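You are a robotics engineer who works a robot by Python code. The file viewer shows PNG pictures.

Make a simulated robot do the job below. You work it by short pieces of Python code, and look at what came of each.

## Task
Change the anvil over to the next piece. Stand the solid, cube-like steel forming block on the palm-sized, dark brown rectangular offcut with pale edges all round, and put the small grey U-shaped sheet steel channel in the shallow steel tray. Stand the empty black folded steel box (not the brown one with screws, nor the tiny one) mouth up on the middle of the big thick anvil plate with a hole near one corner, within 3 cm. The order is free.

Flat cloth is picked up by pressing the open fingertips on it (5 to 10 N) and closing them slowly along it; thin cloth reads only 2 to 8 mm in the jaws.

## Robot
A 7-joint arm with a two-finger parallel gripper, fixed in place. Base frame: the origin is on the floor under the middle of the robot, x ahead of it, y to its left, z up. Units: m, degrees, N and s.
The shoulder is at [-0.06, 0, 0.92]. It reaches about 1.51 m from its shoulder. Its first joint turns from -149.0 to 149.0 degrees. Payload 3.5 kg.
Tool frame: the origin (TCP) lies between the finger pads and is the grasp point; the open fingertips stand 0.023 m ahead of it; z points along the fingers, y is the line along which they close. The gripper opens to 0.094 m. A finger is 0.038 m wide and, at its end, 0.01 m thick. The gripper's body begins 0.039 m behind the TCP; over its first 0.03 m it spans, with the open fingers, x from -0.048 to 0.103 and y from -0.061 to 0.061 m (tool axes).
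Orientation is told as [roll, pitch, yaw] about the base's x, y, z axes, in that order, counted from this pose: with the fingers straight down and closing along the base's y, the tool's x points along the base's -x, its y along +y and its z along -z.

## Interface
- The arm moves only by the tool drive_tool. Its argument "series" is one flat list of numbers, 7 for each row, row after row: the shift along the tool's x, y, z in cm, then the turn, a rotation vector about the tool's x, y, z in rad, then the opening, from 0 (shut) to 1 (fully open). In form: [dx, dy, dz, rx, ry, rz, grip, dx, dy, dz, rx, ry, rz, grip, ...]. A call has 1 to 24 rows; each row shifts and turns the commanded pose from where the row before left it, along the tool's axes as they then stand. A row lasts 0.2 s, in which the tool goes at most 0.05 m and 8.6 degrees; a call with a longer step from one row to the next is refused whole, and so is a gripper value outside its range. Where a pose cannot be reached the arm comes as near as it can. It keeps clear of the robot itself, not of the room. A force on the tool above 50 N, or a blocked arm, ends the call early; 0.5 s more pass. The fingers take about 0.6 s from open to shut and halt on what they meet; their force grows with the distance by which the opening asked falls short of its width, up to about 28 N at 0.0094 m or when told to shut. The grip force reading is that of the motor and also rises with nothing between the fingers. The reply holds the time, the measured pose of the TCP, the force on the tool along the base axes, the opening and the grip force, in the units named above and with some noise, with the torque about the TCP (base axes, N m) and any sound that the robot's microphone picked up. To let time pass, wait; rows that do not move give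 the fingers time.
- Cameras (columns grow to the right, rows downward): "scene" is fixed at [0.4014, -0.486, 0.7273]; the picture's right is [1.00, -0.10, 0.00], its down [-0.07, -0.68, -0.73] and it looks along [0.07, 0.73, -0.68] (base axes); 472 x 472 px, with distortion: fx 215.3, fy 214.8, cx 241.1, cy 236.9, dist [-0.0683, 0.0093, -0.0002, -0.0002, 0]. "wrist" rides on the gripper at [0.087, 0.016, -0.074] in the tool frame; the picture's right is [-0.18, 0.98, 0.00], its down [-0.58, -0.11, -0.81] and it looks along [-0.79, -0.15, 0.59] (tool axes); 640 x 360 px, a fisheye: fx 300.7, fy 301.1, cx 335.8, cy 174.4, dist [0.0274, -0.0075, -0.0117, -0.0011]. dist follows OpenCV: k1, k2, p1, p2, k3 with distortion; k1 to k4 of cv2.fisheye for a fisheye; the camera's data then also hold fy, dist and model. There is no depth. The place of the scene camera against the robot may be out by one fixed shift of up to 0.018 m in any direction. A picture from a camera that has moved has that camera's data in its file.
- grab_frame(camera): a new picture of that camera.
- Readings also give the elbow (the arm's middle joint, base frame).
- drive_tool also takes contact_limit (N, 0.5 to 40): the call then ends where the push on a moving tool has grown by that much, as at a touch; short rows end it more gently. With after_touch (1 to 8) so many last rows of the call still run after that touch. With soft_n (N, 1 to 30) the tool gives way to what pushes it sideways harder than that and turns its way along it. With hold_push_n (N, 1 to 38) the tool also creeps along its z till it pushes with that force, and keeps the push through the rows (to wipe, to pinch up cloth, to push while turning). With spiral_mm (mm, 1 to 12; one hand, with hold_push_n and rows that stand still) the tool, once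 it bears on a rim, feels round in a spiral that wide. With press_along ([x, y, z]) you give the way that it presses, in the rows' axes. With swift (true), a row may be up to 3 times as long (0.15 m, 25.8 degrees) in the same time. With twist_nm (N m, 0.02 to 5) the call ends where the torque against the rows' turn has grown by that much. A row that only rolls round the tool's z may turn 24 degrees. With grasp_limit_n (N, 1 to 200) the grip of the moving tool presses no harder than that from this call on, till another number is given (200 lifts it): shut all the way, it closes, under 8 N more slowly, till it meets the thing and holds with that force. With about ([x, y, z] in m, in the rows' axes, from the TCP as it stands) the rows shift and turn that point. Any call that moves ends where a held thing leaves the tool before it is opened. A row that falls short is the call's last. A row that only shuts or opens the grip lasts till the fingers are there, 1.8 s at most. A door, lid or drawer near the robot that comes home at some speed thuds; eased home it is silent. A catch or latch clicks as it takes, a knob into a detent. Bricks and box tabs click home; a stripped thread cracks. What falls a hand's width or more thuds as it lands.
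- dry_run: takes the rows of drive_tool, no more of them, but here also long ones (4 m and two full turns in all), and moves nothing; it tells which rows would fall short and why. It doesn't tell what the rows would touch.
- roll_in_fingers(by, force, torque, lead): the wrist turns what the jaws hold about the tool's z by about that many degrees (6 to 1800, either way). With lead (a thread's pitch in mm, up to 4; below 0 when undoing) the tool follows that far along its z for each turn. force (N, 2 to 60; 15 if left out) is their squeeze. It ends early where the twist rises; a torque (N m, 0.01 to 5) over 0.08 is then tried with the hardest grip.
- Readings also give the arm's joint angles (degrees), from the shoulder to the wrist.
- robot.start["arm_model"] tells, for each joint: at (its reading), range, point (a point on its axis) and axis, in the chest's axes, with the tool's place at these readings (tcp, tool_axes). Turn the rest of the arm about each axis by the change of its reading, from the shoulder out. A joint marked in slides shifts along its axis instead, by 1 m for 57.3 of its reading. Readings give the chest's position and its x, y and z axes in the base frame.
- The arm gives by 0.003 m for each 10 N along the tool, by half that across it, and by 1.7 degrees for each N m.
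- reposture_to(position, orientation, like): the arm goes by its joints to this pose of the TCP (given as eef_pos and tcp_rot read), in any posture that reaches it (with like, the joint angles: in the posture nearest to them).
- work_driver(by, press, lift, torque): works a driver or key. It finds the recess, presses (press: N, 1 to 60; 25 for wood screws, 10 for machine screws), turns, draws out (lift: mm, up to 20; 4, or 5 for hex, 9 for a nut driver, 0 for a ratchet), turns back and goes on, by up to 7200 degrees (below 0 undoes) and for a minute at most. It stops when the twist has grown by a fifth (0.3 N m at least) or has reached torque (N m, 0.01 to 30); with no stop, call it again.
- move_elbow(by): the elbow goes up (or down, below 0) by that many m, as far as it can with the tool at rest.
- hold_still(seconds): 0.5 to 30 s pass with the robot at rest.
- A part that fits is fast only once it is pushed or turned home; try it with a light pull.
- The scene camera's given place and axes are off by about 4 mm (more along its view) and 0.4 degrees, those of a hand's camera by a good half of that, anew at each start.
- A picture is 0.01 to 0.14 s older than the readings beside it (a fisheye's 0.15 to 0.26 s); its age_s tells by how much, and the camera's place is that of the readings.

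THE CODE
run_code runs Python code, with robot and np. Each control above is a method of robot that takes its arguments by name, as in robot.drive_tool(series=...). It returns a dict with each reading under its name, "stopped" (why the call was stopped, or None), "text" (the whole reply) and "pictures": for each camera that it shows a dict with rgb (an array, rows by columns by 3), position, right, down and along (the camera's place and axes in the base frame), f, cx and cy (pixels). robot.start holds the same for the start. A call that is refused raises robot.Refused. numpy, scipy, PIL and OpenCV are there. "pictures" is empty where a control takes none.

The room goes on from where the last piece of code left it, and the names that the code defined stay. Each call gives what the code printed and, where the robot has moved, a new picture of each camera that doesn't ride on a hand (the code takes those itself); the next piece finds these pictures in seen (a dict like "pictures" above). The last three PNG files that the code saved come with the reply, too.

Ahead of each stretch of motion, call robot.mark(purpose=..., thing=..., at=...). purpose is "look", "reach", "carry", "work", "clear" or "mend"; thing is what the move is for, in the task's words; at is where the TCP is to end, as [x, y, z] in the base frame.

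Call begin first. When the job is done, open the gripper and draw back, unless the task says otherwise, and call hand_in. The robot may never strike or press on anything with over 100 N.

Request:
begin()

```text
The code runs in /workdir/runs/start0.
time_s: 0.0
eef_pos: [0.5104, 0.6678, 0.2569]
tcp_rot: [-0.1, 0.0, 0.2]
wrist_force: [-0.8, -0.3, 0.1]
torque: [0.0, -0.01, 0.06]
grip_width: 0.0944
gripper_force: 0.1
joint angles: [-49.5, 60.9, 12.0, 14.7, 0.0, -60.8, 49.4]
elbow: [0.4546, 0.6018, 0.4781]
chest position: [-0.0611, 0.0017, 0.9203]
chest axes: [[1.0, 0.0, 0.0004], [0.0, 1.0, -0.0013], [-0.0004, 0.0013, 1.0]]
at 0 s; pictures: scene
```

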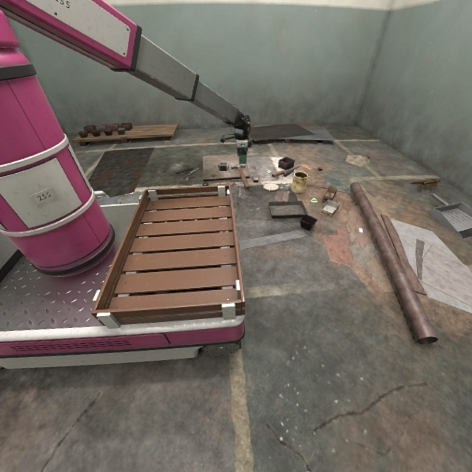

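```python
from PIL import Image
import cv2, json
print({k:v for k,v in robot.start.items() if k not in('pictures',)})
s=robot.grab_frame(camera='scene'); w=robot.grab_frame(camera='wrist')
print(s.keys(), w['text'])
P=s['pictures']['scene']; W=w['pictures']['wrist']
print({k:v for k,v in P.items() if k!='rgb'});print({k:v for k,v in W.items() if k!='rgb'})
Image.fromarray(P['rgb']).crop((170,110,380,260)).resize((1260,900),Image.BICUBIC).save('s.png')
Image.fromarray(W['rgb']).resize((1280,720),Image.BICUBIC).save('w.png')
```

```text
{'stopped': None, 'text': 'time_s: 0.0\neef_pos: [0.5104, 0.6678, 0.2569]\ntcp_rot: [-0.1, 0.0, 0.2]\nwrist_force: [-0.8, -0.3, 0.1]\ntorque: [0.0, -0.01, 0.06]\ngrip_width: 0.0944\ngripper_force: 0.1\njoint angles: [-49.5, 60.9, 12.0, 14.7, 0.0, -60.8, 49.4]\nelbow: [0.4546, 0.6018, 0.4781]\nchest position: [-0.0611, 0.0017, 0.9203]\nchest axes: [[1.0, 0.0, 0.0004], [0.0, 1.0, -0.0013], [-0.0004, 0.0013, 1.0]]', 'time_s': 0.0, 'eef_pos': [0.5104, 0.6678, 0.2569], 'tcp_rot': [-0.1, 0.0, 0.2], 'wrist_force': [-0.8, -0.3, 0.1], 'torque': [0.0, -0.01, 0.06], 'grip_width': 0.0944, 'gripper_force': 0.1, 'joint angles': [-49.5, 60.9, 12.0, 14.7, 0.0, -60.8, 49.4], 'elbow': [0.4546, 0.6018, 0.4781], 'chest position': [-0.0611, 0.0017, 0.9203], 'chest axes': [[1.0, 0.0, 0.0004], [0.0, 1.0, -0.0013], [-0.0004, 0.0013, 1.0]], 'arm_model': {'at': [-49.45, 60.85, 11.98, 14.73, 0.01, -60.84, 49.44], 'range': [[-147.0, 147.0], [38.0, 138.0], [0.0, 23.0], [0.0, 23.0], [-164.0, 164.0], [-115.0, 115.0], [-172.0, 172.0]], 'point': [[0.0003, -0.001, -0.1291], [0.0003, -0.0012, 0.0009], [0.3574, 0.4167, -0.305], [0.5146, 0.6008, -0.4398], [0.5146, 0.6008, -0.4398], [0.5714, 0.6672, -0.4884], [0.5714, 0.6673, -0.5534]], 'axis': [[-0.0004, 0.0013, -1.0], [0.7599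, -0.65, -0.0011], [0.5676, 0.6643, -0.4864], [0.5676, 0.6643, -0.4864], [0.5676, 0.6643, -0.4864], [0.7598, -0.6501, -0.0012], [-0.0003, 0.0016, -1.0]], 'slides': [False, False, True, True, False, False, False], 'tcp': [0.5713, 0.6675, -0.6604], 'tool_axes': [[-1.0, -0.0001, 0.0003], [-0.0001, 1.0, 0.0016], [-0.0003, 0.0016, -1.0]]}}
dict_keys(['stopped', 'text', 'taken', 'pictures']) taken
{'position': array([ 0.4014, -0.486 ,  0.7273]), 'right': array([ 0.9951, -0.099 ,  0.    ]), 'down': array([-0.0676, -0.6794, -0.7306]), 'along': array([ 0.0723,  0.727 , -0.6828]), 'f': 215.3, 'cx': 241.1, 'cy': 236.9, 'fy': 214.8, 'dist': array([-0.0683,  0.0093, -0.0002, -0.0002,  0.    ]), 'model': 'radial', 'age_s': 0.094}
{'position': array([0.4239, 0.6849, 0.3308]), 'right': array([ 1.832e-01,  9.830e-01, -6.000e-04]), 'down': array([ 0.58  , -0.1076,  0.8075]), 'along': array([ 0.7938, -0.1482, -0.5899]), 'f': 300.7, 'cx': 335.8, 'cy': 174.4, 'fy': 301.1, 'dist': array([ 0.0274, -0.0075, -0.0117, -0.0011]), 'model': 'fisheye', 'age_s': 0.243}
at 0 s; pictures: s.png, w.png
```

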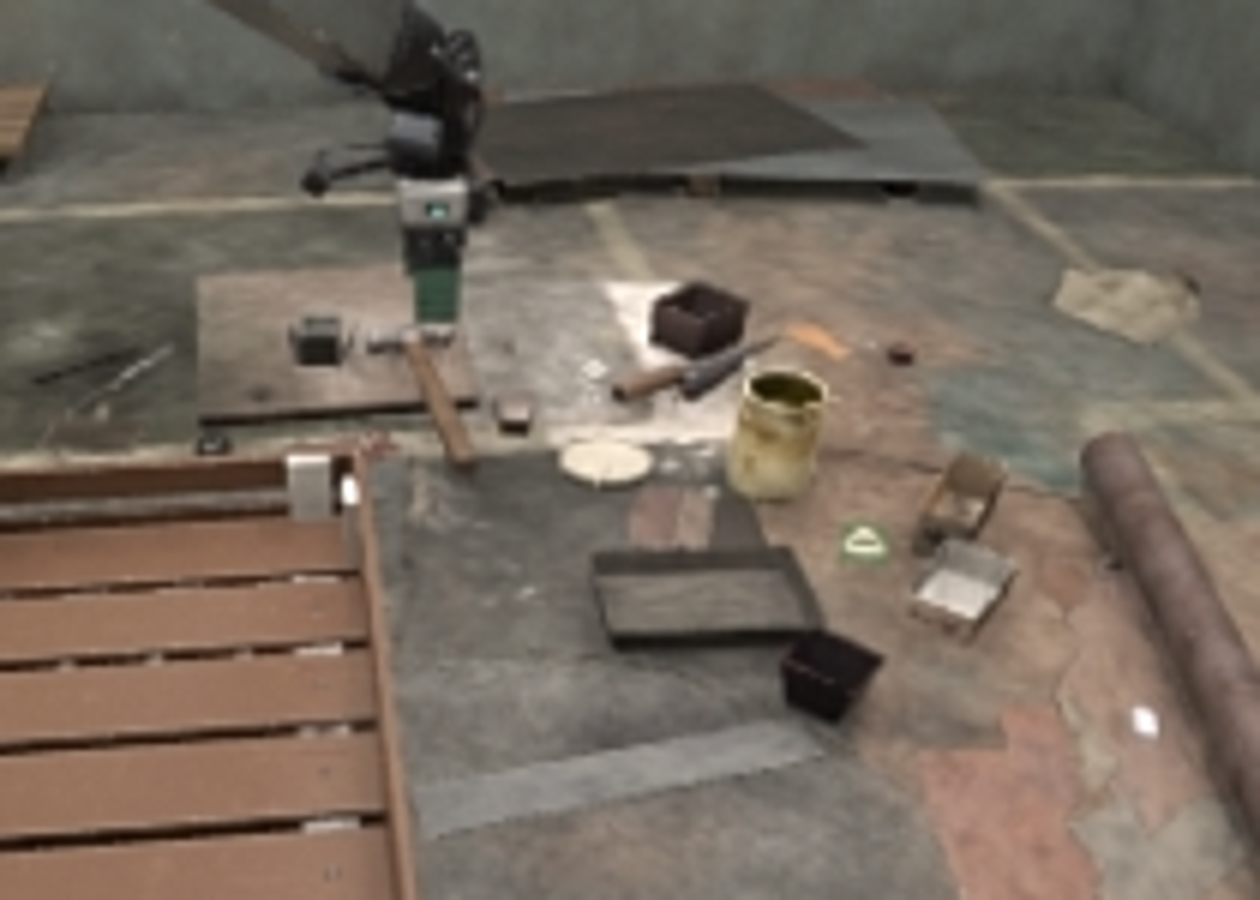

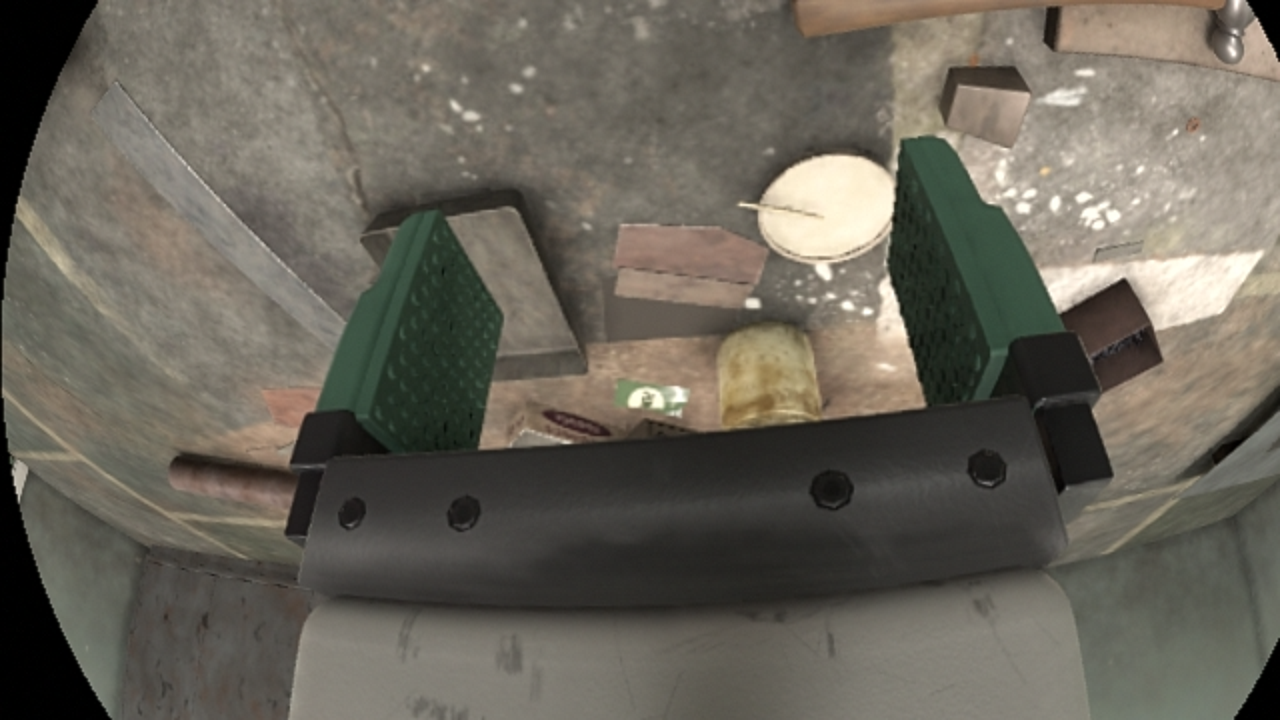

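```python
from scipy.spatial.transform import Rotation as Rot
def camR(c): return np.array([c['right'],c['down'],c['along']])
def Kof(c): return np.array([[c['f'],0,c['cx']],[0,c['fy'],c['cy']],[0,0,1.]])
def proj(c,X):
    X=np.asarray(X,float); sh=X.shape[:-1]
    p=(X.reshape(-1,3)-c['position'])@camR(c).T
    d=c['dist']
    if c['model']=='fisheye':
        r=np.hypot(p[:,0],p[:,1]); th=np.arctan2(r,p[:,2])
        thd=th*(1+d[0]*th**2+d[1]*th**4+d[2]*th**6+d[3]*th**8)
        u=c['f']*thd*p[:,0]/(r+1e-12)+c['cx']; v=c['fy']*thd*p[:,1]/(r+1e-12)+c['cy']
        bad=th>1.3
    else:
        x=p[:,0]/p[:,2]; y=p[:,1]/p[:,2]; r2=x*x+y*y
        k=1+d[0]*r2+d[1]*r2**2+d[4]*r2**3
        u=c['f']*(x*k+2*d[2]*x*y+d[3]*(r2+2*x*x))+c['cx']; v=c['fy']*(y*k+d[2]*(r2+2*y*y)+2*d[3]*x*y)+c['cy']
        bad=p[:,2]<=0
    u[bad]=-1e4; v[bad]=-1e4
    return np.stack([u,v],-1).reshape(sh+(2,))
def ray(c,uv):
    uv=np.asarray(uv,float).reshape(-1,1,2)
    if c['model']=='fisheye':
        x=(uv[:,0,0]-c['cx'])/c['f']; y=(uv[:,0,1]-c['cy'])/c['fy']; thd=np.hypot(x,y); th=thd.copy(); d=c['dist']
        for i in range(30): th=thd/(1+d[0]*th**2+d[1]*th**4+d[2]*th**6+d[3]*th**8)
        p=np.stack([np.sin(th)*x/(thd+1e-12),np.sin(th)*y/(thd+1e-12),np.cos(th)],-1)
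    else:
        q=cv2.undistortPoints(uv,Kof(c),np.array(c['dist'])).reshape(-1,2)
        p=np.c_[q,np.ones(len(q))]; p/=np.linalg.norm(p,axis=1)[:,None]
    return p@camR(c)
def onz(c,uv,z=0):
    r=ray(c,uv); t=(z-c['position'][2])/r[:,2]
    return np.squeeze(c['position']+r*t[:,None])
def tri(obs):
    A=np.zeros((3,3));b=np.zeros(3)
    for c,uv in obs:
        r=ray(c,uv)[0]; M=np.eye(3)-np.outer(r,r); A+=M; b+=M@c['position']
    X=np.linalg.solve(A,b)
    return X,[np.round(proj(c,X)-np.array(uv),1) for c,uv in obs]
def avg(cam,n=6):
    fr=[robot.grab_frame(camera=cam)['pictures'][cam] for i in range(n)]
    c=dict(fr[-1]); c['rgb']=np.mean([f['rgb'].astype(float) for f in fr],0).round().astype(np.uint8)
    for k in('position','right','down','along'): c[k]=np.mean([f[k] for f in fr],0)
    return c
def ortho(c,x0,x1,y0,y1,z=0,res=0.001,grid=0.05,name=None):
    xs=np.arange(x0,x1,res); ys=np.arange(y1,y0,-res)
    X,Y=np.meshgrid(xs,ys); uv=proj(c,np.stack([X,Y,np.full_like(X,z)],-1)).astype(np.float32)
    im=cv2.remap(c['rgb'],uv[...,0],uv[...,1],cv2.INTER_CUBIC)
    if grid:
        for x in np.arange(np.ceil(x0/grid-1e-9)*grid,x1,grid):
            i=int(round((x-x0)/res)); cv2.putText(im,'%.2f'%x,(i-14,12),0,0.4,(255,255,0),1)
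            for y in np.arange(np.ceil(y0/grid-1e-9)*grid,y1,grid):
                j=int(round((y1-y)/res)); cv2.drawMarker(im,(i,j),(0,255,255),cv2.MARKER_CROSS,5,1)
        for y in np.arange(np.ceil(y0/grid-1e-9)*grid,y1,grid):
            j=int(round((y1-y)/res)); cv2.putText(im,'%.2f'%y,(0,j+4),0,0.4,(255,255,0),1)
    if name: Image.fromarray(im).save(name)
    return im
def crop(c,u0,v0,u1,v1,s,name,gain=1,gam=1,pts=None):
    a=c['rgb'][v0:v1,u0:u1].astype(float)/255
    a=(np.clip(a*gain,0,1)**gam*255).astype(np.uint8)
    im=cv2.resize(a,None,fx=s,fy=s,interpolation=cv2.INTER_CUBIC)
    st=10 if s>=5 else 20 if s>=3 else 50
    for u in range((u0+st-1)//st*st,u1,st):
        i=int((u-u0+.5)*s); cv2.line(im,(i,0),(i,6),(255,255,0)); cv2.putText(im,str(u),(i-12,18),0,0.4,(255,255,0),1)
    for v in range((v0+st-1)//st*st,v1,st):
        j=int((v-v0+.5)*s); cv2.line(im,(0,j),(6,j),(255,255,0)); cv2.putText(im,str(v),(8,j+4),0,0.4,(255,255,0),1)
    if pts is not None:
        for p in pts: cv2.drawMarker(im,(int((p[0]-u0+.5)*s),int((p[1]-v0+.5)*s)),(255,0,0),cv2.MARKER_CROSS,9,1)
    Image.fromarray(im).save(name); return im
S0=avg('scene',16); W0=avg('wrist',6)
crop(S0,165,140,275,200,12,'a.png')
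ortho(S0,0.0,1.2,0.2,1.3,name='b.png',grid=0.1)
ortho(W0,0.3,1.2,0.2,1.2,name='c.png',grid=0.1)
```

```text
at 0 s; pictures: a.png, b.png, c.png
```

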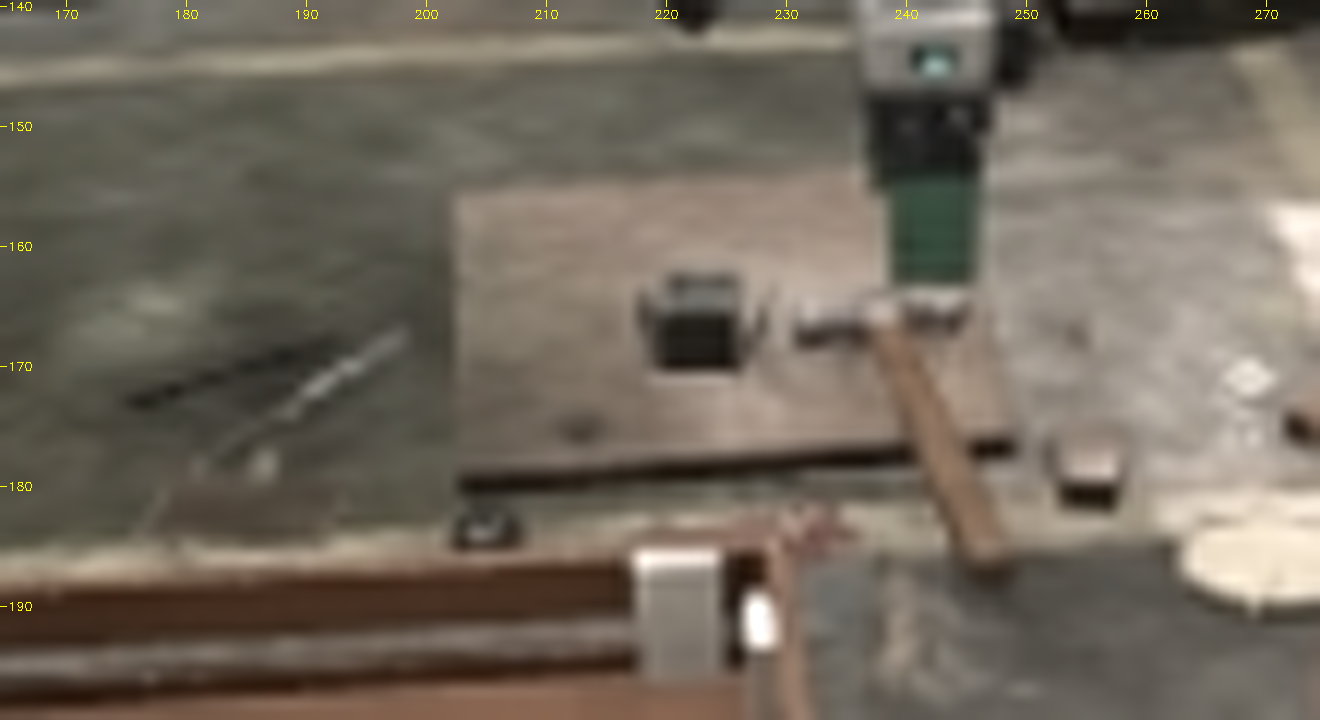

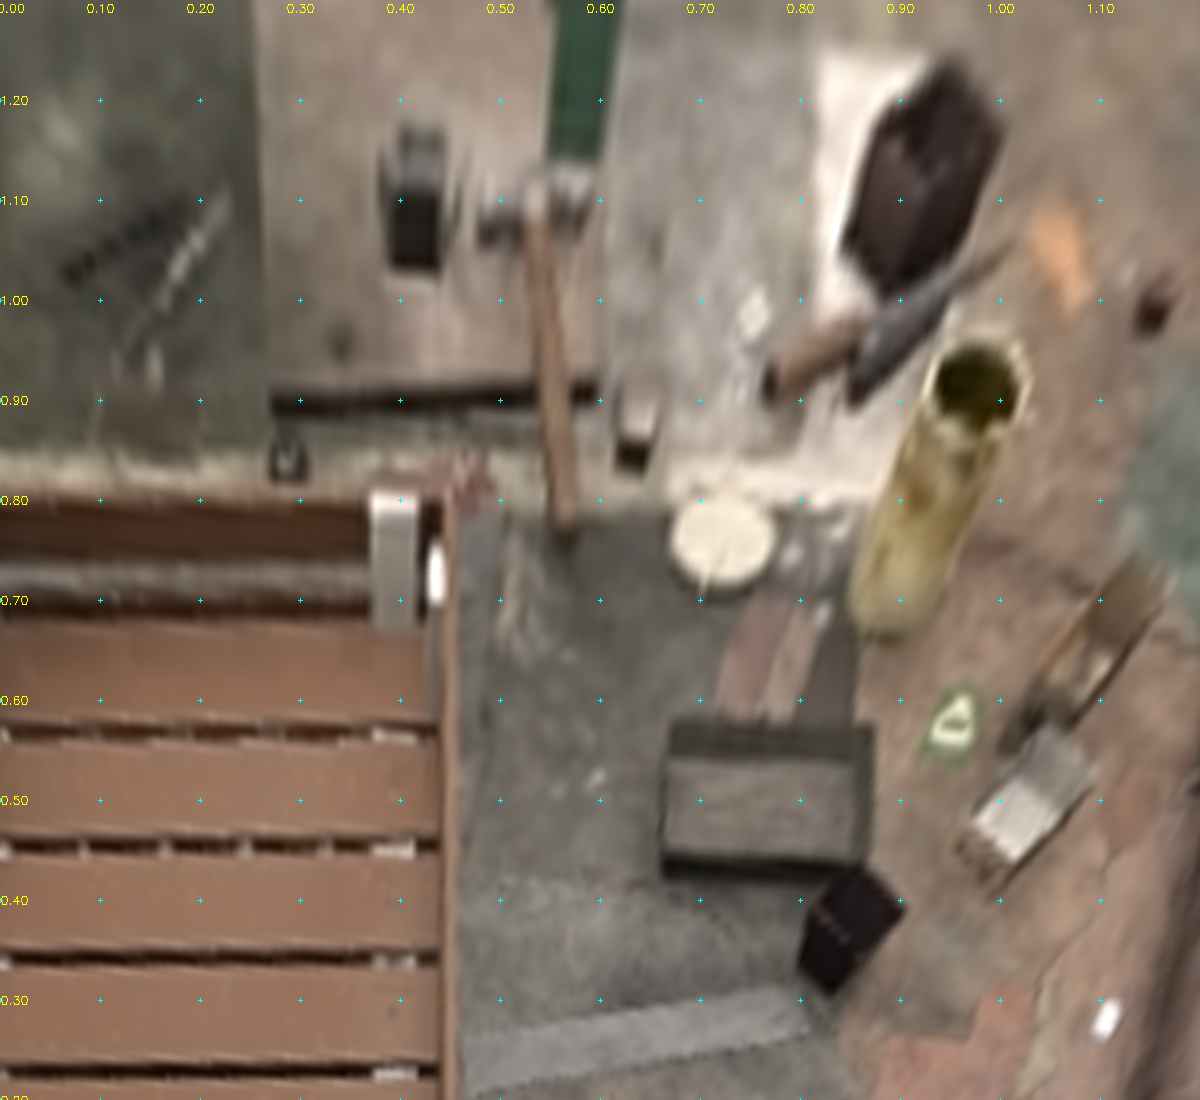

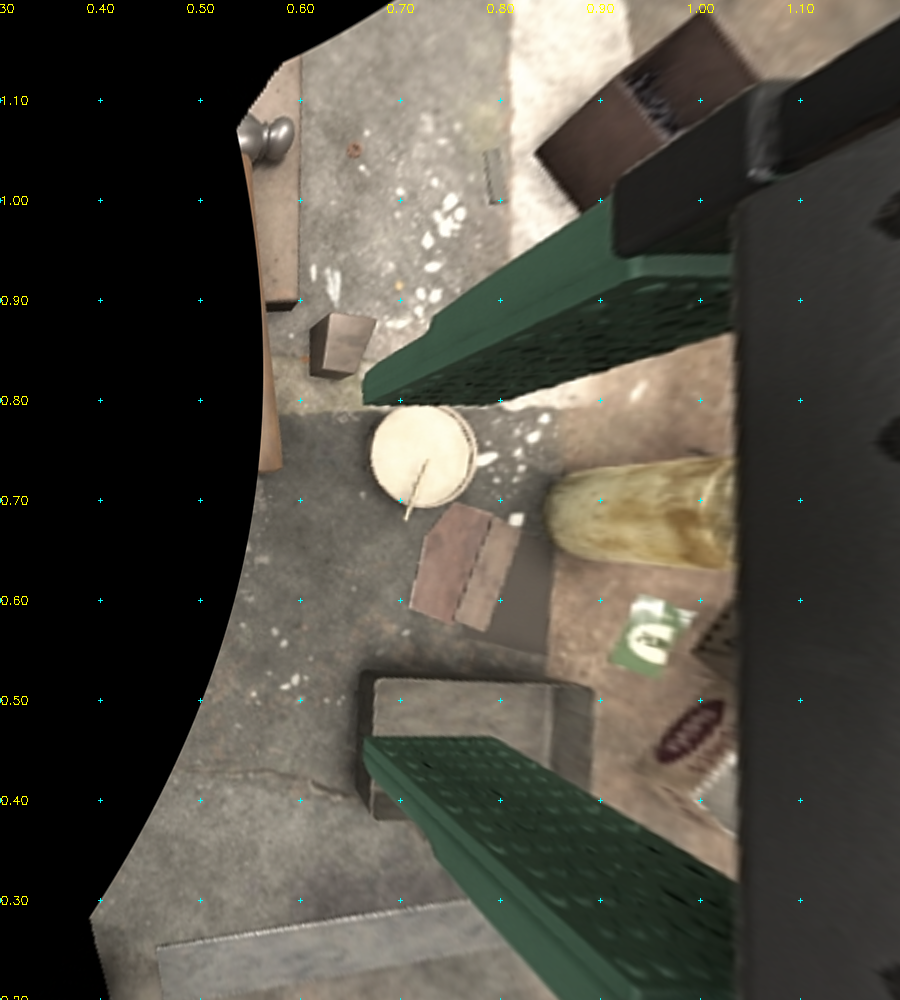

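```python
crop(W0,440,0,560,100,9,'a.png')
crop(S0,208,155,238,177,36,'b.png',gam=0.7)
crop(S0,260,185,345,238,14,'c.png',gam=0.6)
```

```text
at 0 s; pictures: a.png, b.png, c.png
```

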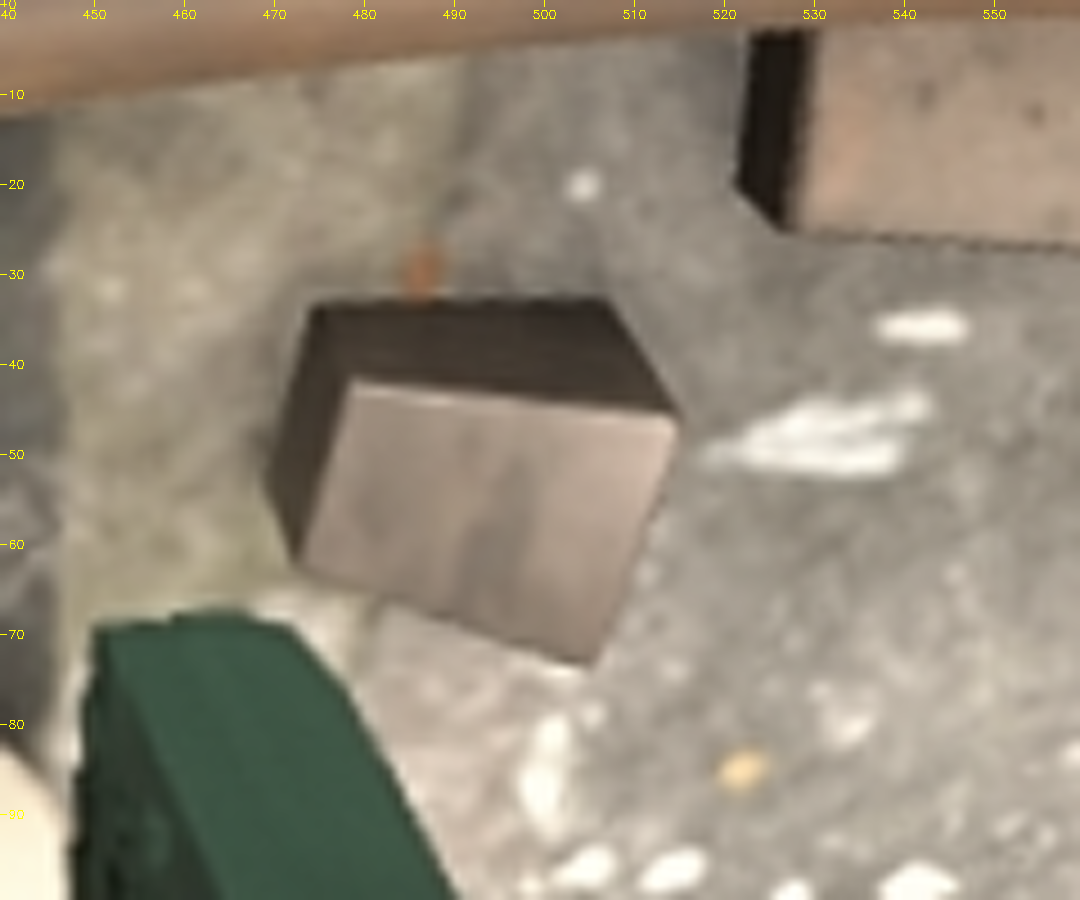

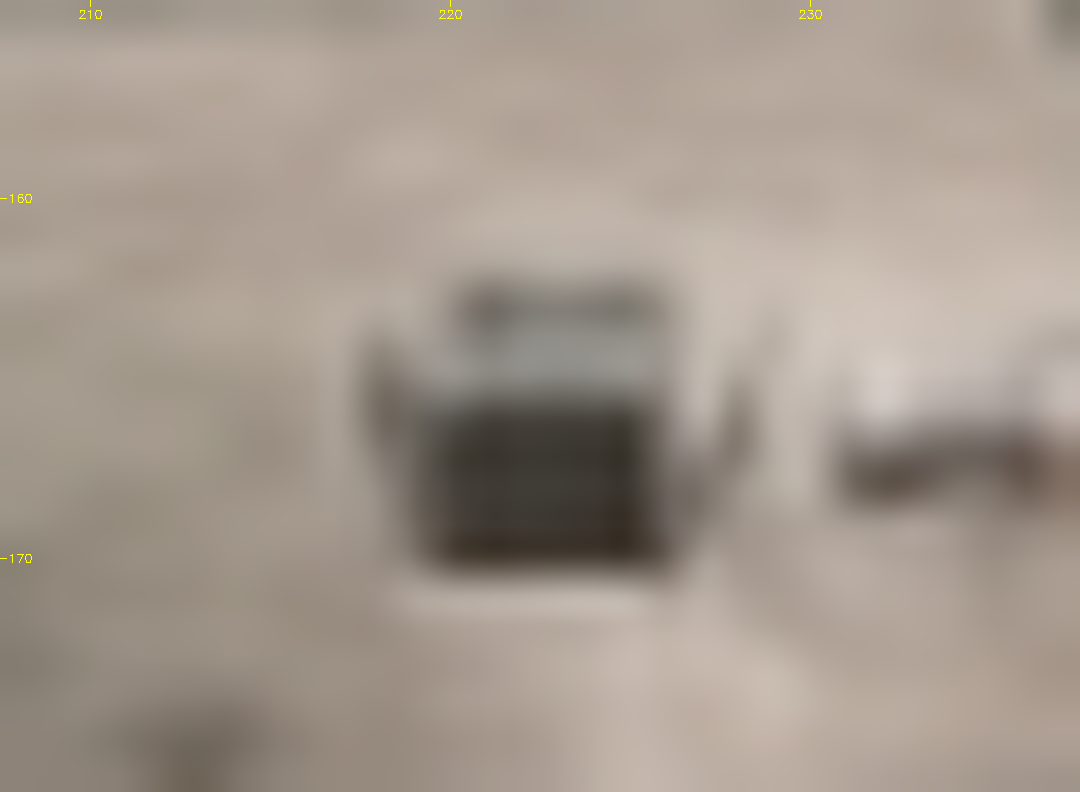

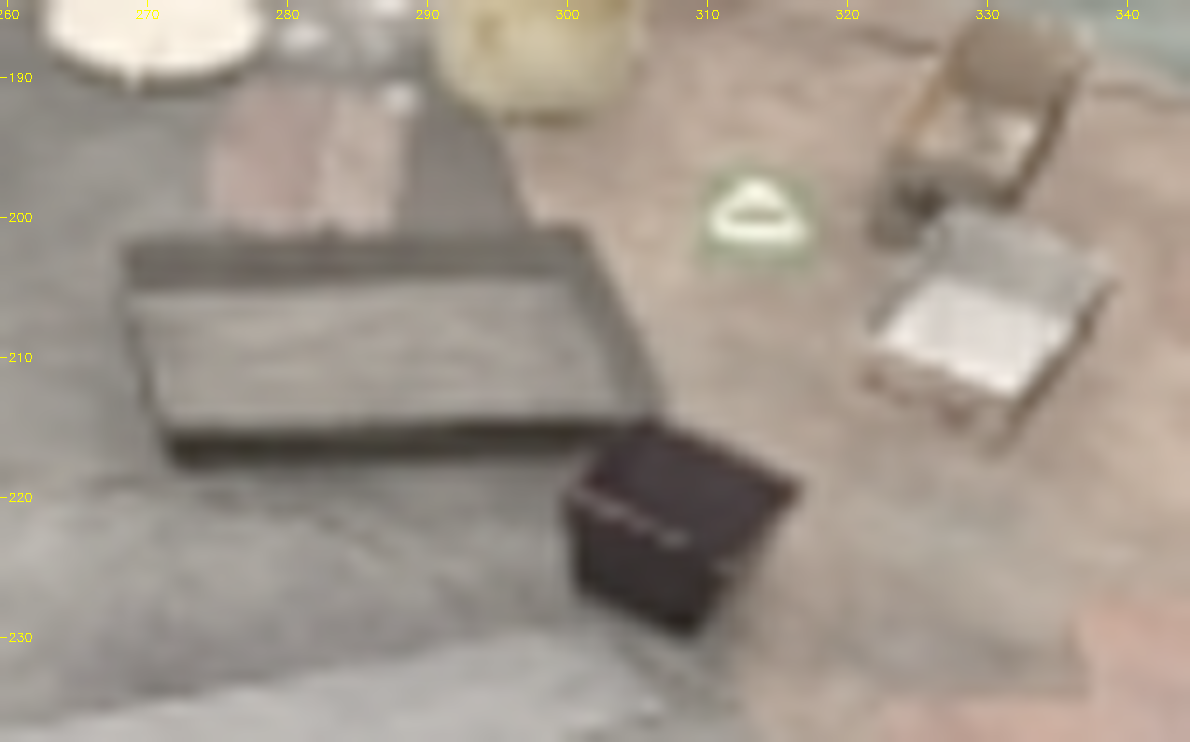

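```python
R0=np.diag([-1.,1,-1])
def Rof(rpy): return Rot.from_euler('xyz',rpy,degrees=True).as_matrix()@R0
def rpyof(R): return Rot.from_matrix(R@R0.T).as_euler('xyz',degrees=True)
state={'r':robot.start,'p':np.array(robot.start['eef_pos']),'R':Rof(robot.start['tcp_rot']),'g':1.0}
Rt0=Rof(robot.start['tcp_rot'])
camoff=Rt0.T@(W0['position']-np.array(robot.start['eef_pos'])); camax=camR(W0)@Rt0
print(camoff,camax)
def fakecam(p,rpy):
    R=Rof(rpy); c=dict(W0); c['position']=np.array(p)+R@camoff; A=camax@R.T
    c['right'],c['down'],c['along']=A; return c
from scipy.interpolate import PchipInterpolator, CubicSpline
def plan(wps,vmax=0.042,wmax=7.5,ramp=2.5,p0=None,rpy0=None,g0=None,blend=0.04):
    """wps: list of (pos, rpy, grip). Corner-blended path, eased start and end. Returns poses per row."""
    p0=state['p'] if p0 is None else np.array(p0); g0=state['g'] if g0 is None else g0
    e0=rpyof(state['R']) if rpy0 is None else np.array(rpy0,float)
    e0[2]+=360*round((state.get('yaw',0)-e0[2])/360) if rpy0 is None else 0
    Q=np.array([np.r_[p0,e0,g0]]+[np.r_[p,e,g] for p,e,g in wps],float)
    pts=[Q[0]]
    for i in range(1,len(Q)-1):
        la=np.linalg.norm(Q[i,:3]-Q[i-1,:3]); lb=np.linalg.norm(Q[i+1,:3]-Q[i,:3])
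        a=Q[i]+(Q[i-1]-Q[i])*min(blend/max(la,1e-6),0.45); b=Q[i]+(Q[i+1]-Q[i])*min(blend/max(lb,1e-6),0.45)
        for t in np.linspace(0,1,25): pts.append((1-t)**2*a+2*t*(1-t)*Q[i]+t*t*b)
    pts.append(Q[-1]); pts=np.array(pts)
    d=np.diff(pts,axis=0); ds=np.maximum(np.linalg.norm(d[:,:3],axis=1)/vmax,np.linalg.norm(d[:,3:6],axis=1)/wmax)+1e-9
    s=np.r_[0,np.cumsum(ds)]; L=s[-1]
    n=1
    while True:
        k=np.arange(n); v=np.minimum(1,np.minimum((k+0.7)/ramp,(n-1-k+0.7)/ramp))
        if v.sum()>=L: break
        n+=1
    ss=np.cumsum(v)/v.sum()*L
    return Q[0],np.array([np.interp(ss,s,pts[:,j]) for j in range(7)]).T
def torows(q0,qs):
    rows=[];p=q0[:3];R=Rof(q0[3:6])
    for q in qs:
        R2=Rof(q[3:6]); rows.append(np.r_[R.T@(q[:3]-p)*100,Rot.from_matrix(R.T@R2).as_rotvec(),np.clip(q[6],0,1)]); p=q[:3];R=R2
    return np.array(rows)
def upd(r,g=None):
    state['r']=r; state['p']=np.array(r['eef_pos']); state['R']=Rof(r['tcp_rot'])
    y=r['tcp_rot'][2]; j=r['joint angles']; y0=-j[0]-j[6]; state['yaw']=y+360*round((y0-y)/360)
    if g is not None: state['g']=g
def show(r): print('\n'.join(l for l in r['text'].split('\n') if not l.startswith(('chest','elbow'))))
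def go(wps,dry=False,tail=0,pk={},**kw):
    q0,qs=plan(wps,**pk); rows=torows(q0,qs)
    if tail: rows=np.vstack([rows]+[np.r_[np.zeros(6),rows[-1,6]]]*tail)
    print('rows',len(rows))
    if dry: print(robot.dry_run(series=[float(x) for x in rows.ravel()])['text']); return
    assert len(rows)<=24
    r=robot.drive_tool(series=[float(x) for x in rows.ravel()],**kw); upd(r,float(rows[-1,6])); show(r); return r
for z in (0.02,0.025,0.03,0.035):
    print(z,np.round(onz(W0,[(479,42),(515,46),(505.5,73.5),(472.5,62.5)],z)[:,:2],4).tolist())
print(np.round(onz(W0,[(474,33.5),(507,33),(469,51)],0),4))
print(onz(W0,(521.5,20),0),[onz(W0,(527,25),z) for z in (0.01,0.015,0.02)])
T=np.array([[0.42,1.02,0.03],[0.15,0.87,0],[0.29,0.83,0],[0.63,0.84,0],[0.27,1.25,0.015],[0.6,1.25,0.015]])
for p,e in [((0.44,0.8,0.24),(0,0,90)),((0.46,0.78,0.24),(0,0,90)),((0.44,0.85,0.22),(0,20,90)),((0.44,0.85,0.22),(0,20,100))]:
    print(p,e,np.round(proj(fakecam(p,e),T)).tolist(), fakecam(p,e)['along'])
```

```text
[ 0.08643978  0.01727283 -0.07393026] [[-0.18663019  0.98235407 -0.00111453]
 [-0.57962087 -0.11103311 -0.80730744]
 [-0.79327785 -0.14994018  0.59016259]]
0.02 [[0.6104, 0.8237], [0.6174, 0.875], [0.6606, 0.8694], [0.6403, 0.8184]]
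0.025 [[0.6074, 0.8215], [0.6143, 0.8719], [0.6568, 0.8664], [0.6368, 0.8162]]
0.03 [[0.6044, 0.8193], [0.6111, 0.8689], [0.653, 0.8634], [0.6333, 0.8141]]
0.035 [[0.6014, 0.817], [0.608, 0.8658], [0.6492, 0.8605], [0.6299, 0.8119]]
[[0.6095 0.8244 0.    ]
 [0.6097 0.8714 0.    ]
 [0.6356 0.82   0.    ]]
[0.59014057 0.88985801 0.        ] [array([0.59201785, 0.89316205, 0.01      ]), array([0.58939756, 0.88991607, 0.015     ]), array([0.58677727, 0.88667009, 0.02      ])]
(0.44, 0.8, 0.24) (0, 0, 90) [[379.0, 137.0], [571.0, 21.0], [478.0, -13.0], [188.0, 45.0], [459.0, 200.0], [301.0, 217.0]] [ 0.14994018  0.79327785 -0.59016259]
(0.46, 0.78, 0.24) (0, 0, 90) [[394.0, 145.0], [578.0, 35.0], [493.0, 3.0], [208.0, 54.0], [466.0, 204.0], [312.0, 220.0]] [ 0.14994018  0.79327785 -0.59016259]
(0.44, 0.85, 0.22) (0, 20, 90) [[386.0, 194.0], [583.0, 54.0], [485.0, 18.0], [189.0, 75.0], [476.0, 280.0], [295.0, 295.0]] [ 0.14994018  0.54358985 -0.82588844]
(0.44, 0.85, 0.22) (0, 20, 100) [[361.0, 197.0], [574.0, 92.0], [487.0, 42.0], [183.0, 49.0], [437.0, 293.0], [256.0, 285.0]] [ 0.05326886  0.56136833 -0.82588844]
at 0 s; pictures: none, as the robot has not moved
```

```python
robot.mark(purpose='reach',thing='small grey U-shaped sheet steel channel on the anvil plate',at=[0.42,1.02,0.04])
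r=go([((0.46,0.79,0.235),(0,0,90),1)])
robot.hold_still(seconds=0.5) if False else None
W1=avg('wrist',6); print(W1['position'],W1['age_s'])
crop(W1,0,0,640,360,2,'a.png')
ortho(W1,0.0,0.8,0.75,1.35,z=0.015,res=0.0007,name='b.png')
```

```text
rows 15
time_s: 3.5
eef_pos: [0.4604, 0.7907, 0.2346]
tcp_rot: [0.0, -0.1, 89.9]
wrist_force: [-0.4, -0.3, 0.4]
torque: [0.02, 0.01, 0.02]
grip_width: 0.0944
gripper_force: 0.1
joint angles: [-56.6, 61.6, 14.1, 16.6, 0.2, -61.4, -33.4]
joints allow a turn about the tool's z of: [200.0, -140.0]
[0.4436 0.7053 0.3075] 0.226
at 4 s; pictures: scene, a.png, b.png
```

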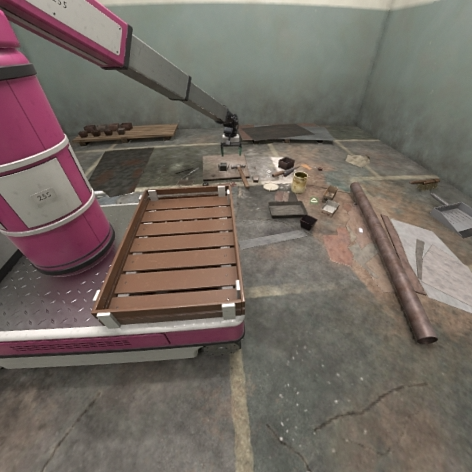

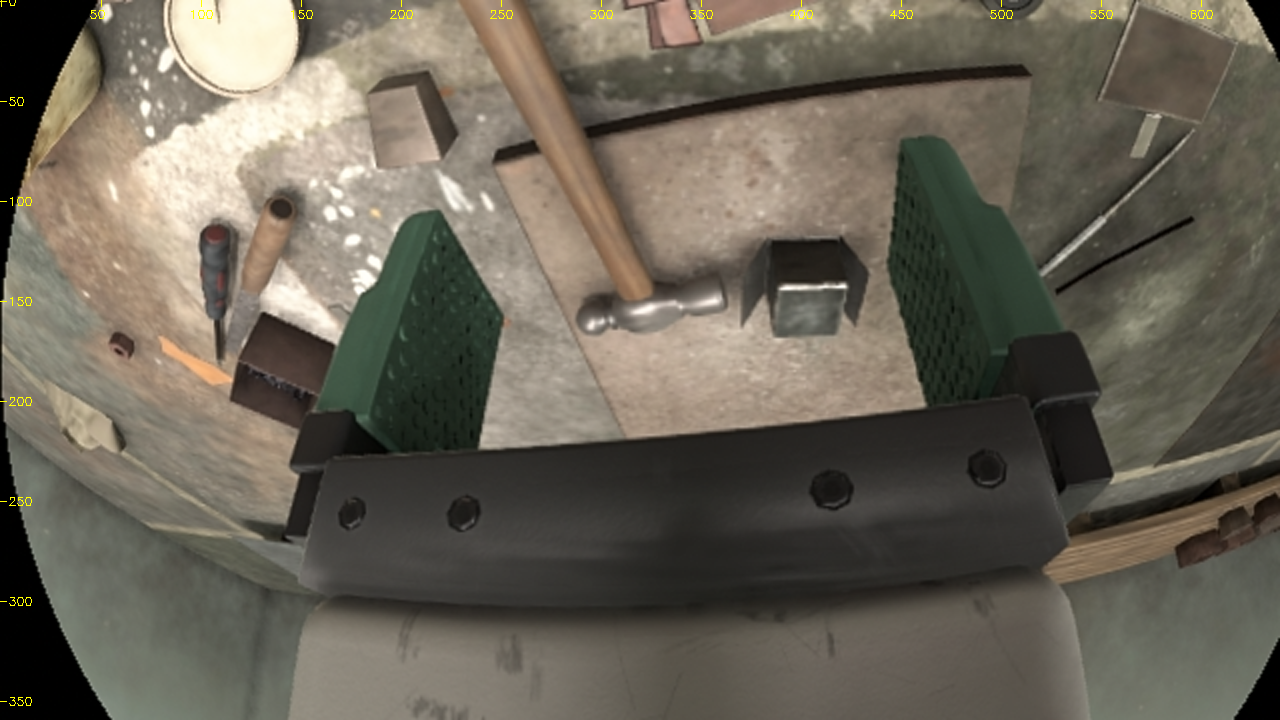

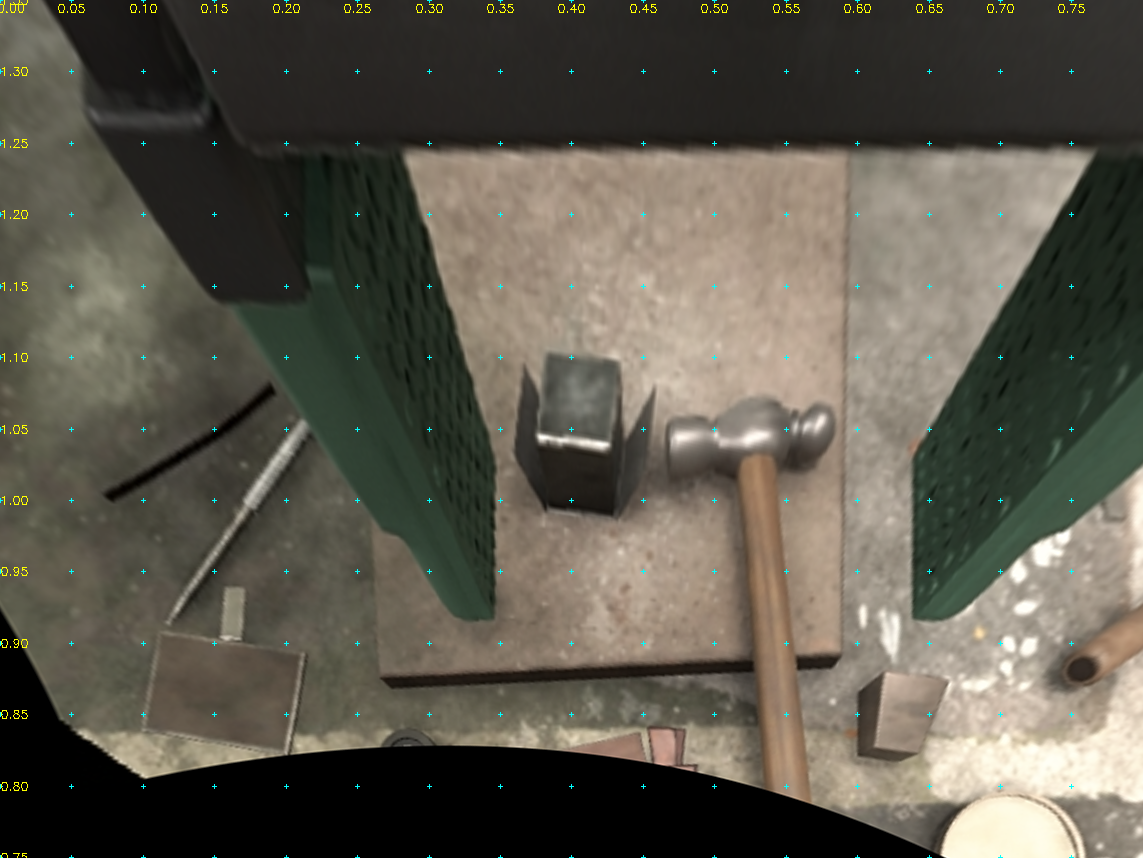

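```python
crop(W1,345,105,445,180,12,'a.png',gam=0.6)
crop(W1,535,0,635,85,10,'b.png',gam=0.8)
S1=avg('scene',16)
crop(S1,195,145,260,190,20,'c.png')
```

```text
at 4 s; pictures: a.png, b.png, c.png
```

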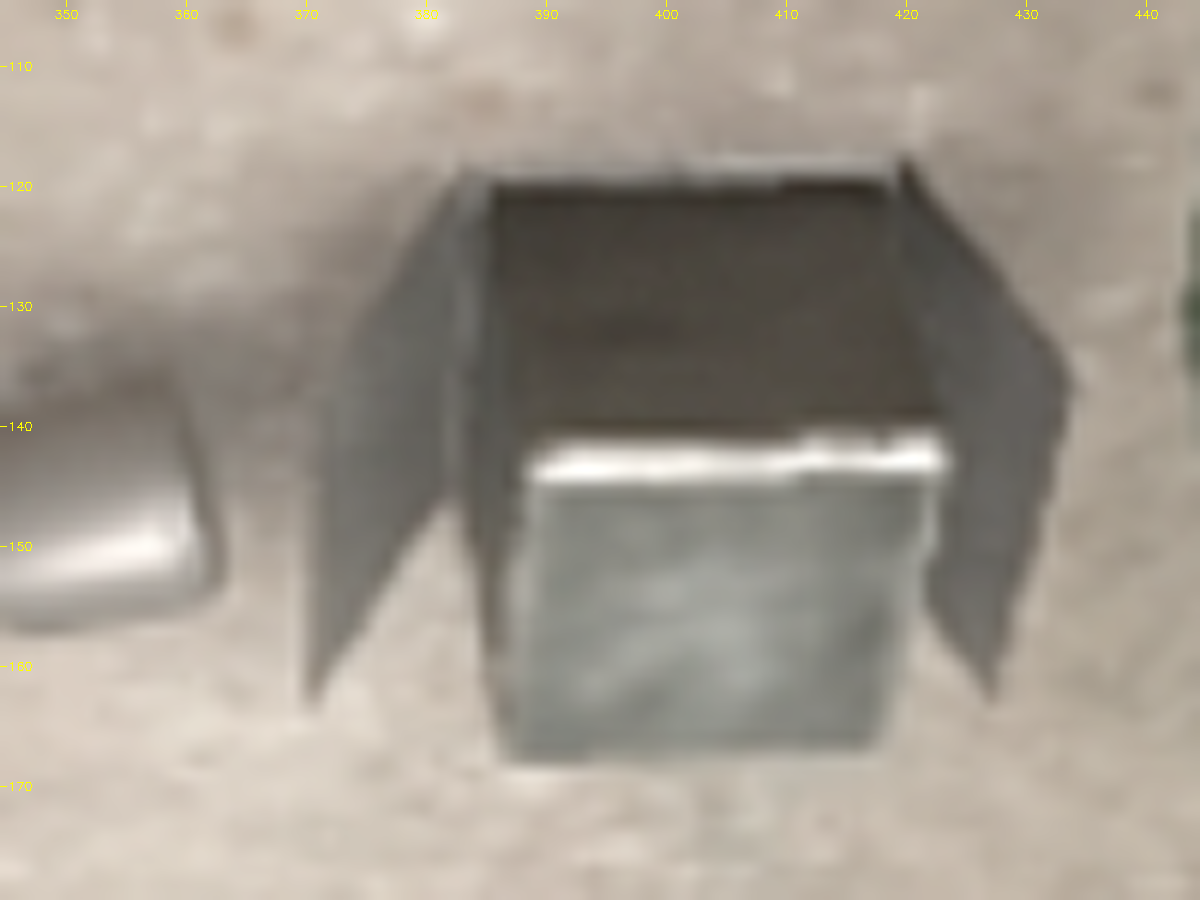

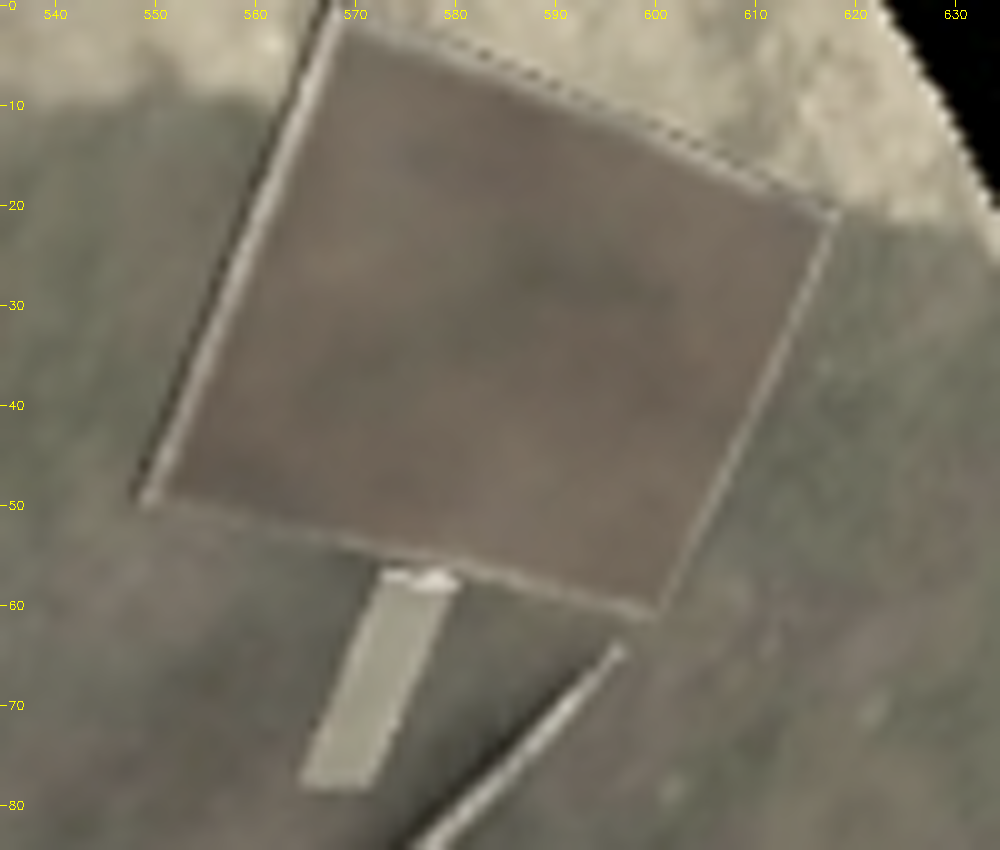

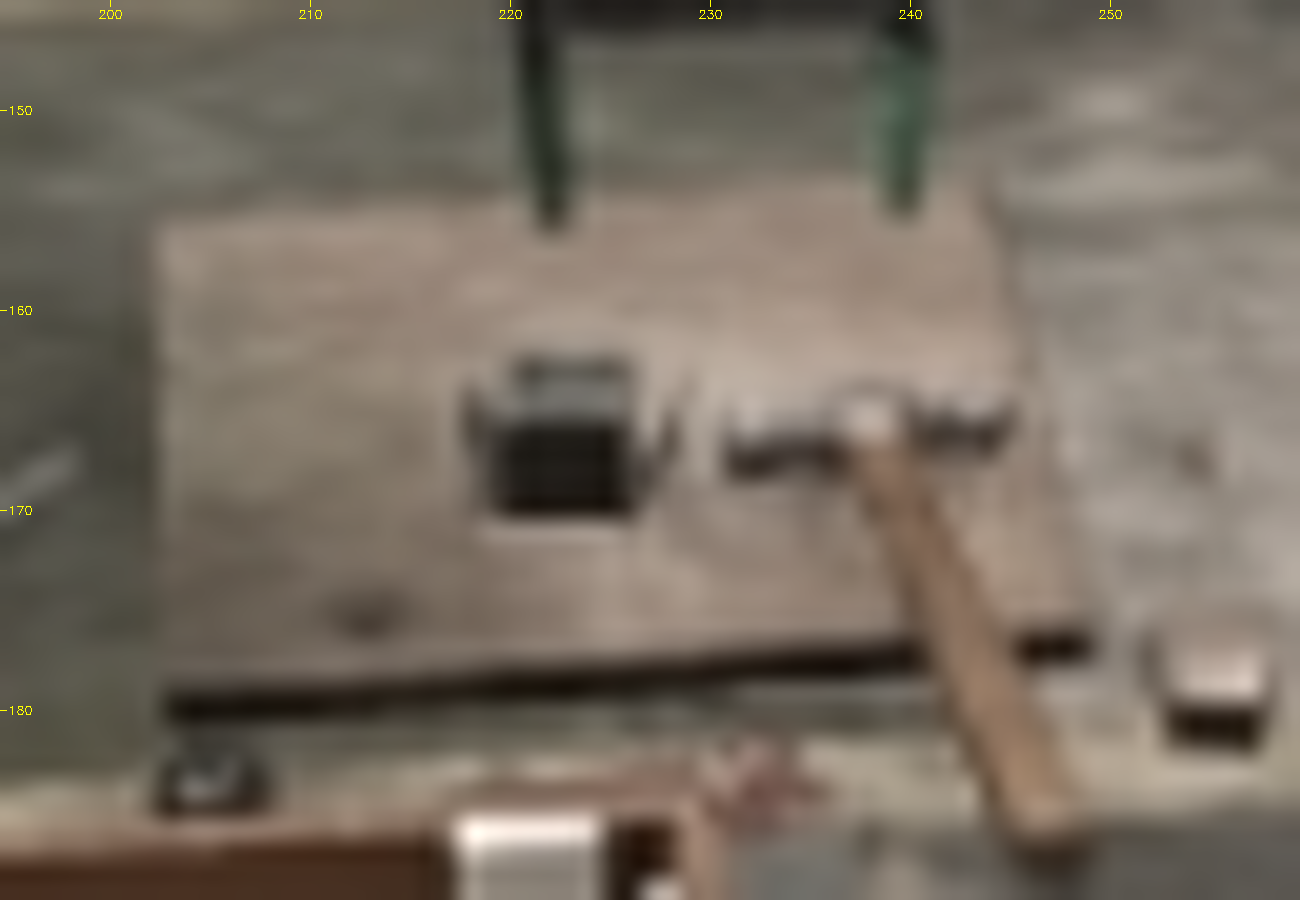

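```python
np.set_printoptions(precision=4,suppress=True)
print(tri([(W0,(486.3,29.5)),(W1,(223.5,45.7))]))
print(tri([(W0,(527,25)),(W1,(246.5,81.5))]))
print(tri([(W0,(522,85.2)),(W1,(186.7,106))]))
print('block bottom',onz(W1,[(385,119.5),(419,119)],0.017))
for z in (0.055,0.06,0.065): print(z,onz(W1,[(387.5,142),(423.5,141.5),(418,167),(386,168)],z)[:,:2].tolist())
print('chan base',onz(W1,[(383,118),(420,117.5),(382,146)],0.016))
for z in (0.04,0.045,0.05): print(z,np.round(onz(W1,[(371,137),(370.3,164),(434,135.5),(427.3,163.5)],z)[:,:2],4).tolist())
print('offcut',onz(W1,[(568,-1),(619,20),(600.5,61.7),(548,50)],0.003))
print('anvil scene',onz(S1,[(202.3,155.8),(243.5,153.3),(249,176),(202.5,179)],0.015))
print('anvil W1',onz(W1,[(246.5,81.5),(515.5,37.5),(313,218),(505,107)],0.015))
crop(W1,170,20,290,120,9,'a.png')
```

```text
(array([ 0.8529,  1.0595, -0.4699]), [array([-0.6, -2.1]), array([-1.8,  1.4])])
(array([ 0.7956,  1.1528, -0.392 ]), [array([-0. , -2.2]), array([-2. ,  0.8])])
(array([0.4153, 0.6798, 0.3414]), [array([-10522. , -10085.2]), array([-10186.7, -10106. ])])
block bottom [[0.4295 0.9866 0.017 ]
 [0.3834 0.9928 0.017 ]]
0.055 [[0.43064961254130407, 0.9892045041536766], [0.38443981319525183, 0.9959543854074475], [0.3900533279075234, 1.0489607106659136], [0.43550305221722785, 1.042883838529368]]
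0.06 [[0.43090605585731784, 0.9835826327842967], [0.38561130204287064, 0.9901988530231416], [0.39111365804796844, 1.0421555480784697], [0.4356633878168867, 1.0361990100436378]]
0.065 [[0.43116249917333166, 0.9779607614149171], [0.3867827908904894, 0.9844433206388358], [0.39217398818841354, 1.035350385491026], [0.43582372341654557, 1.0295141815579076]]
chan base [[0.4319 0.9843 0.016 ]
 [0.3818 0.9911 0.016 ]
 [0.4372 1.0404 0.016 ]]
0.04 [[0.4507, 0.9926], [0.4571, 1.0491], [0.3669, 1.0035], [0.373, 1.0633]]
0.045 [[0.4506, 0.9872], [0.4569, 1.0427], [0.3684, 0.9979], [0.3743, 1.0566]]
0.05 [[0.4505, 0.9819], [0.4566, 1.0363], [0.3698, 0.9923], [0.3756, 1.0499]]
offcut [[0.1907 0.8257 0.003 ]
 [0.0844 0.8427 0.003 ]
 [0.0969 0.917  0.003 ]
 [0.2043 0.9012 0.003 ]]
anvil scene [[0.2544 1.2865 0.015 ]
 [0.5997 1.3022 0.015 ]
 [0.594  0.8905 0.015 ]
 [0.2706 0.8802 0.015 ]]
anvil W1 [[0.5879 0.8919 0.015 ]
 [0.2657 0.8761 0.015 ]
 [0.5919 1.2399 0.015 ]
 [0.2575 0.987  0.015 ]]
at 4 s; pictures: a.png
```

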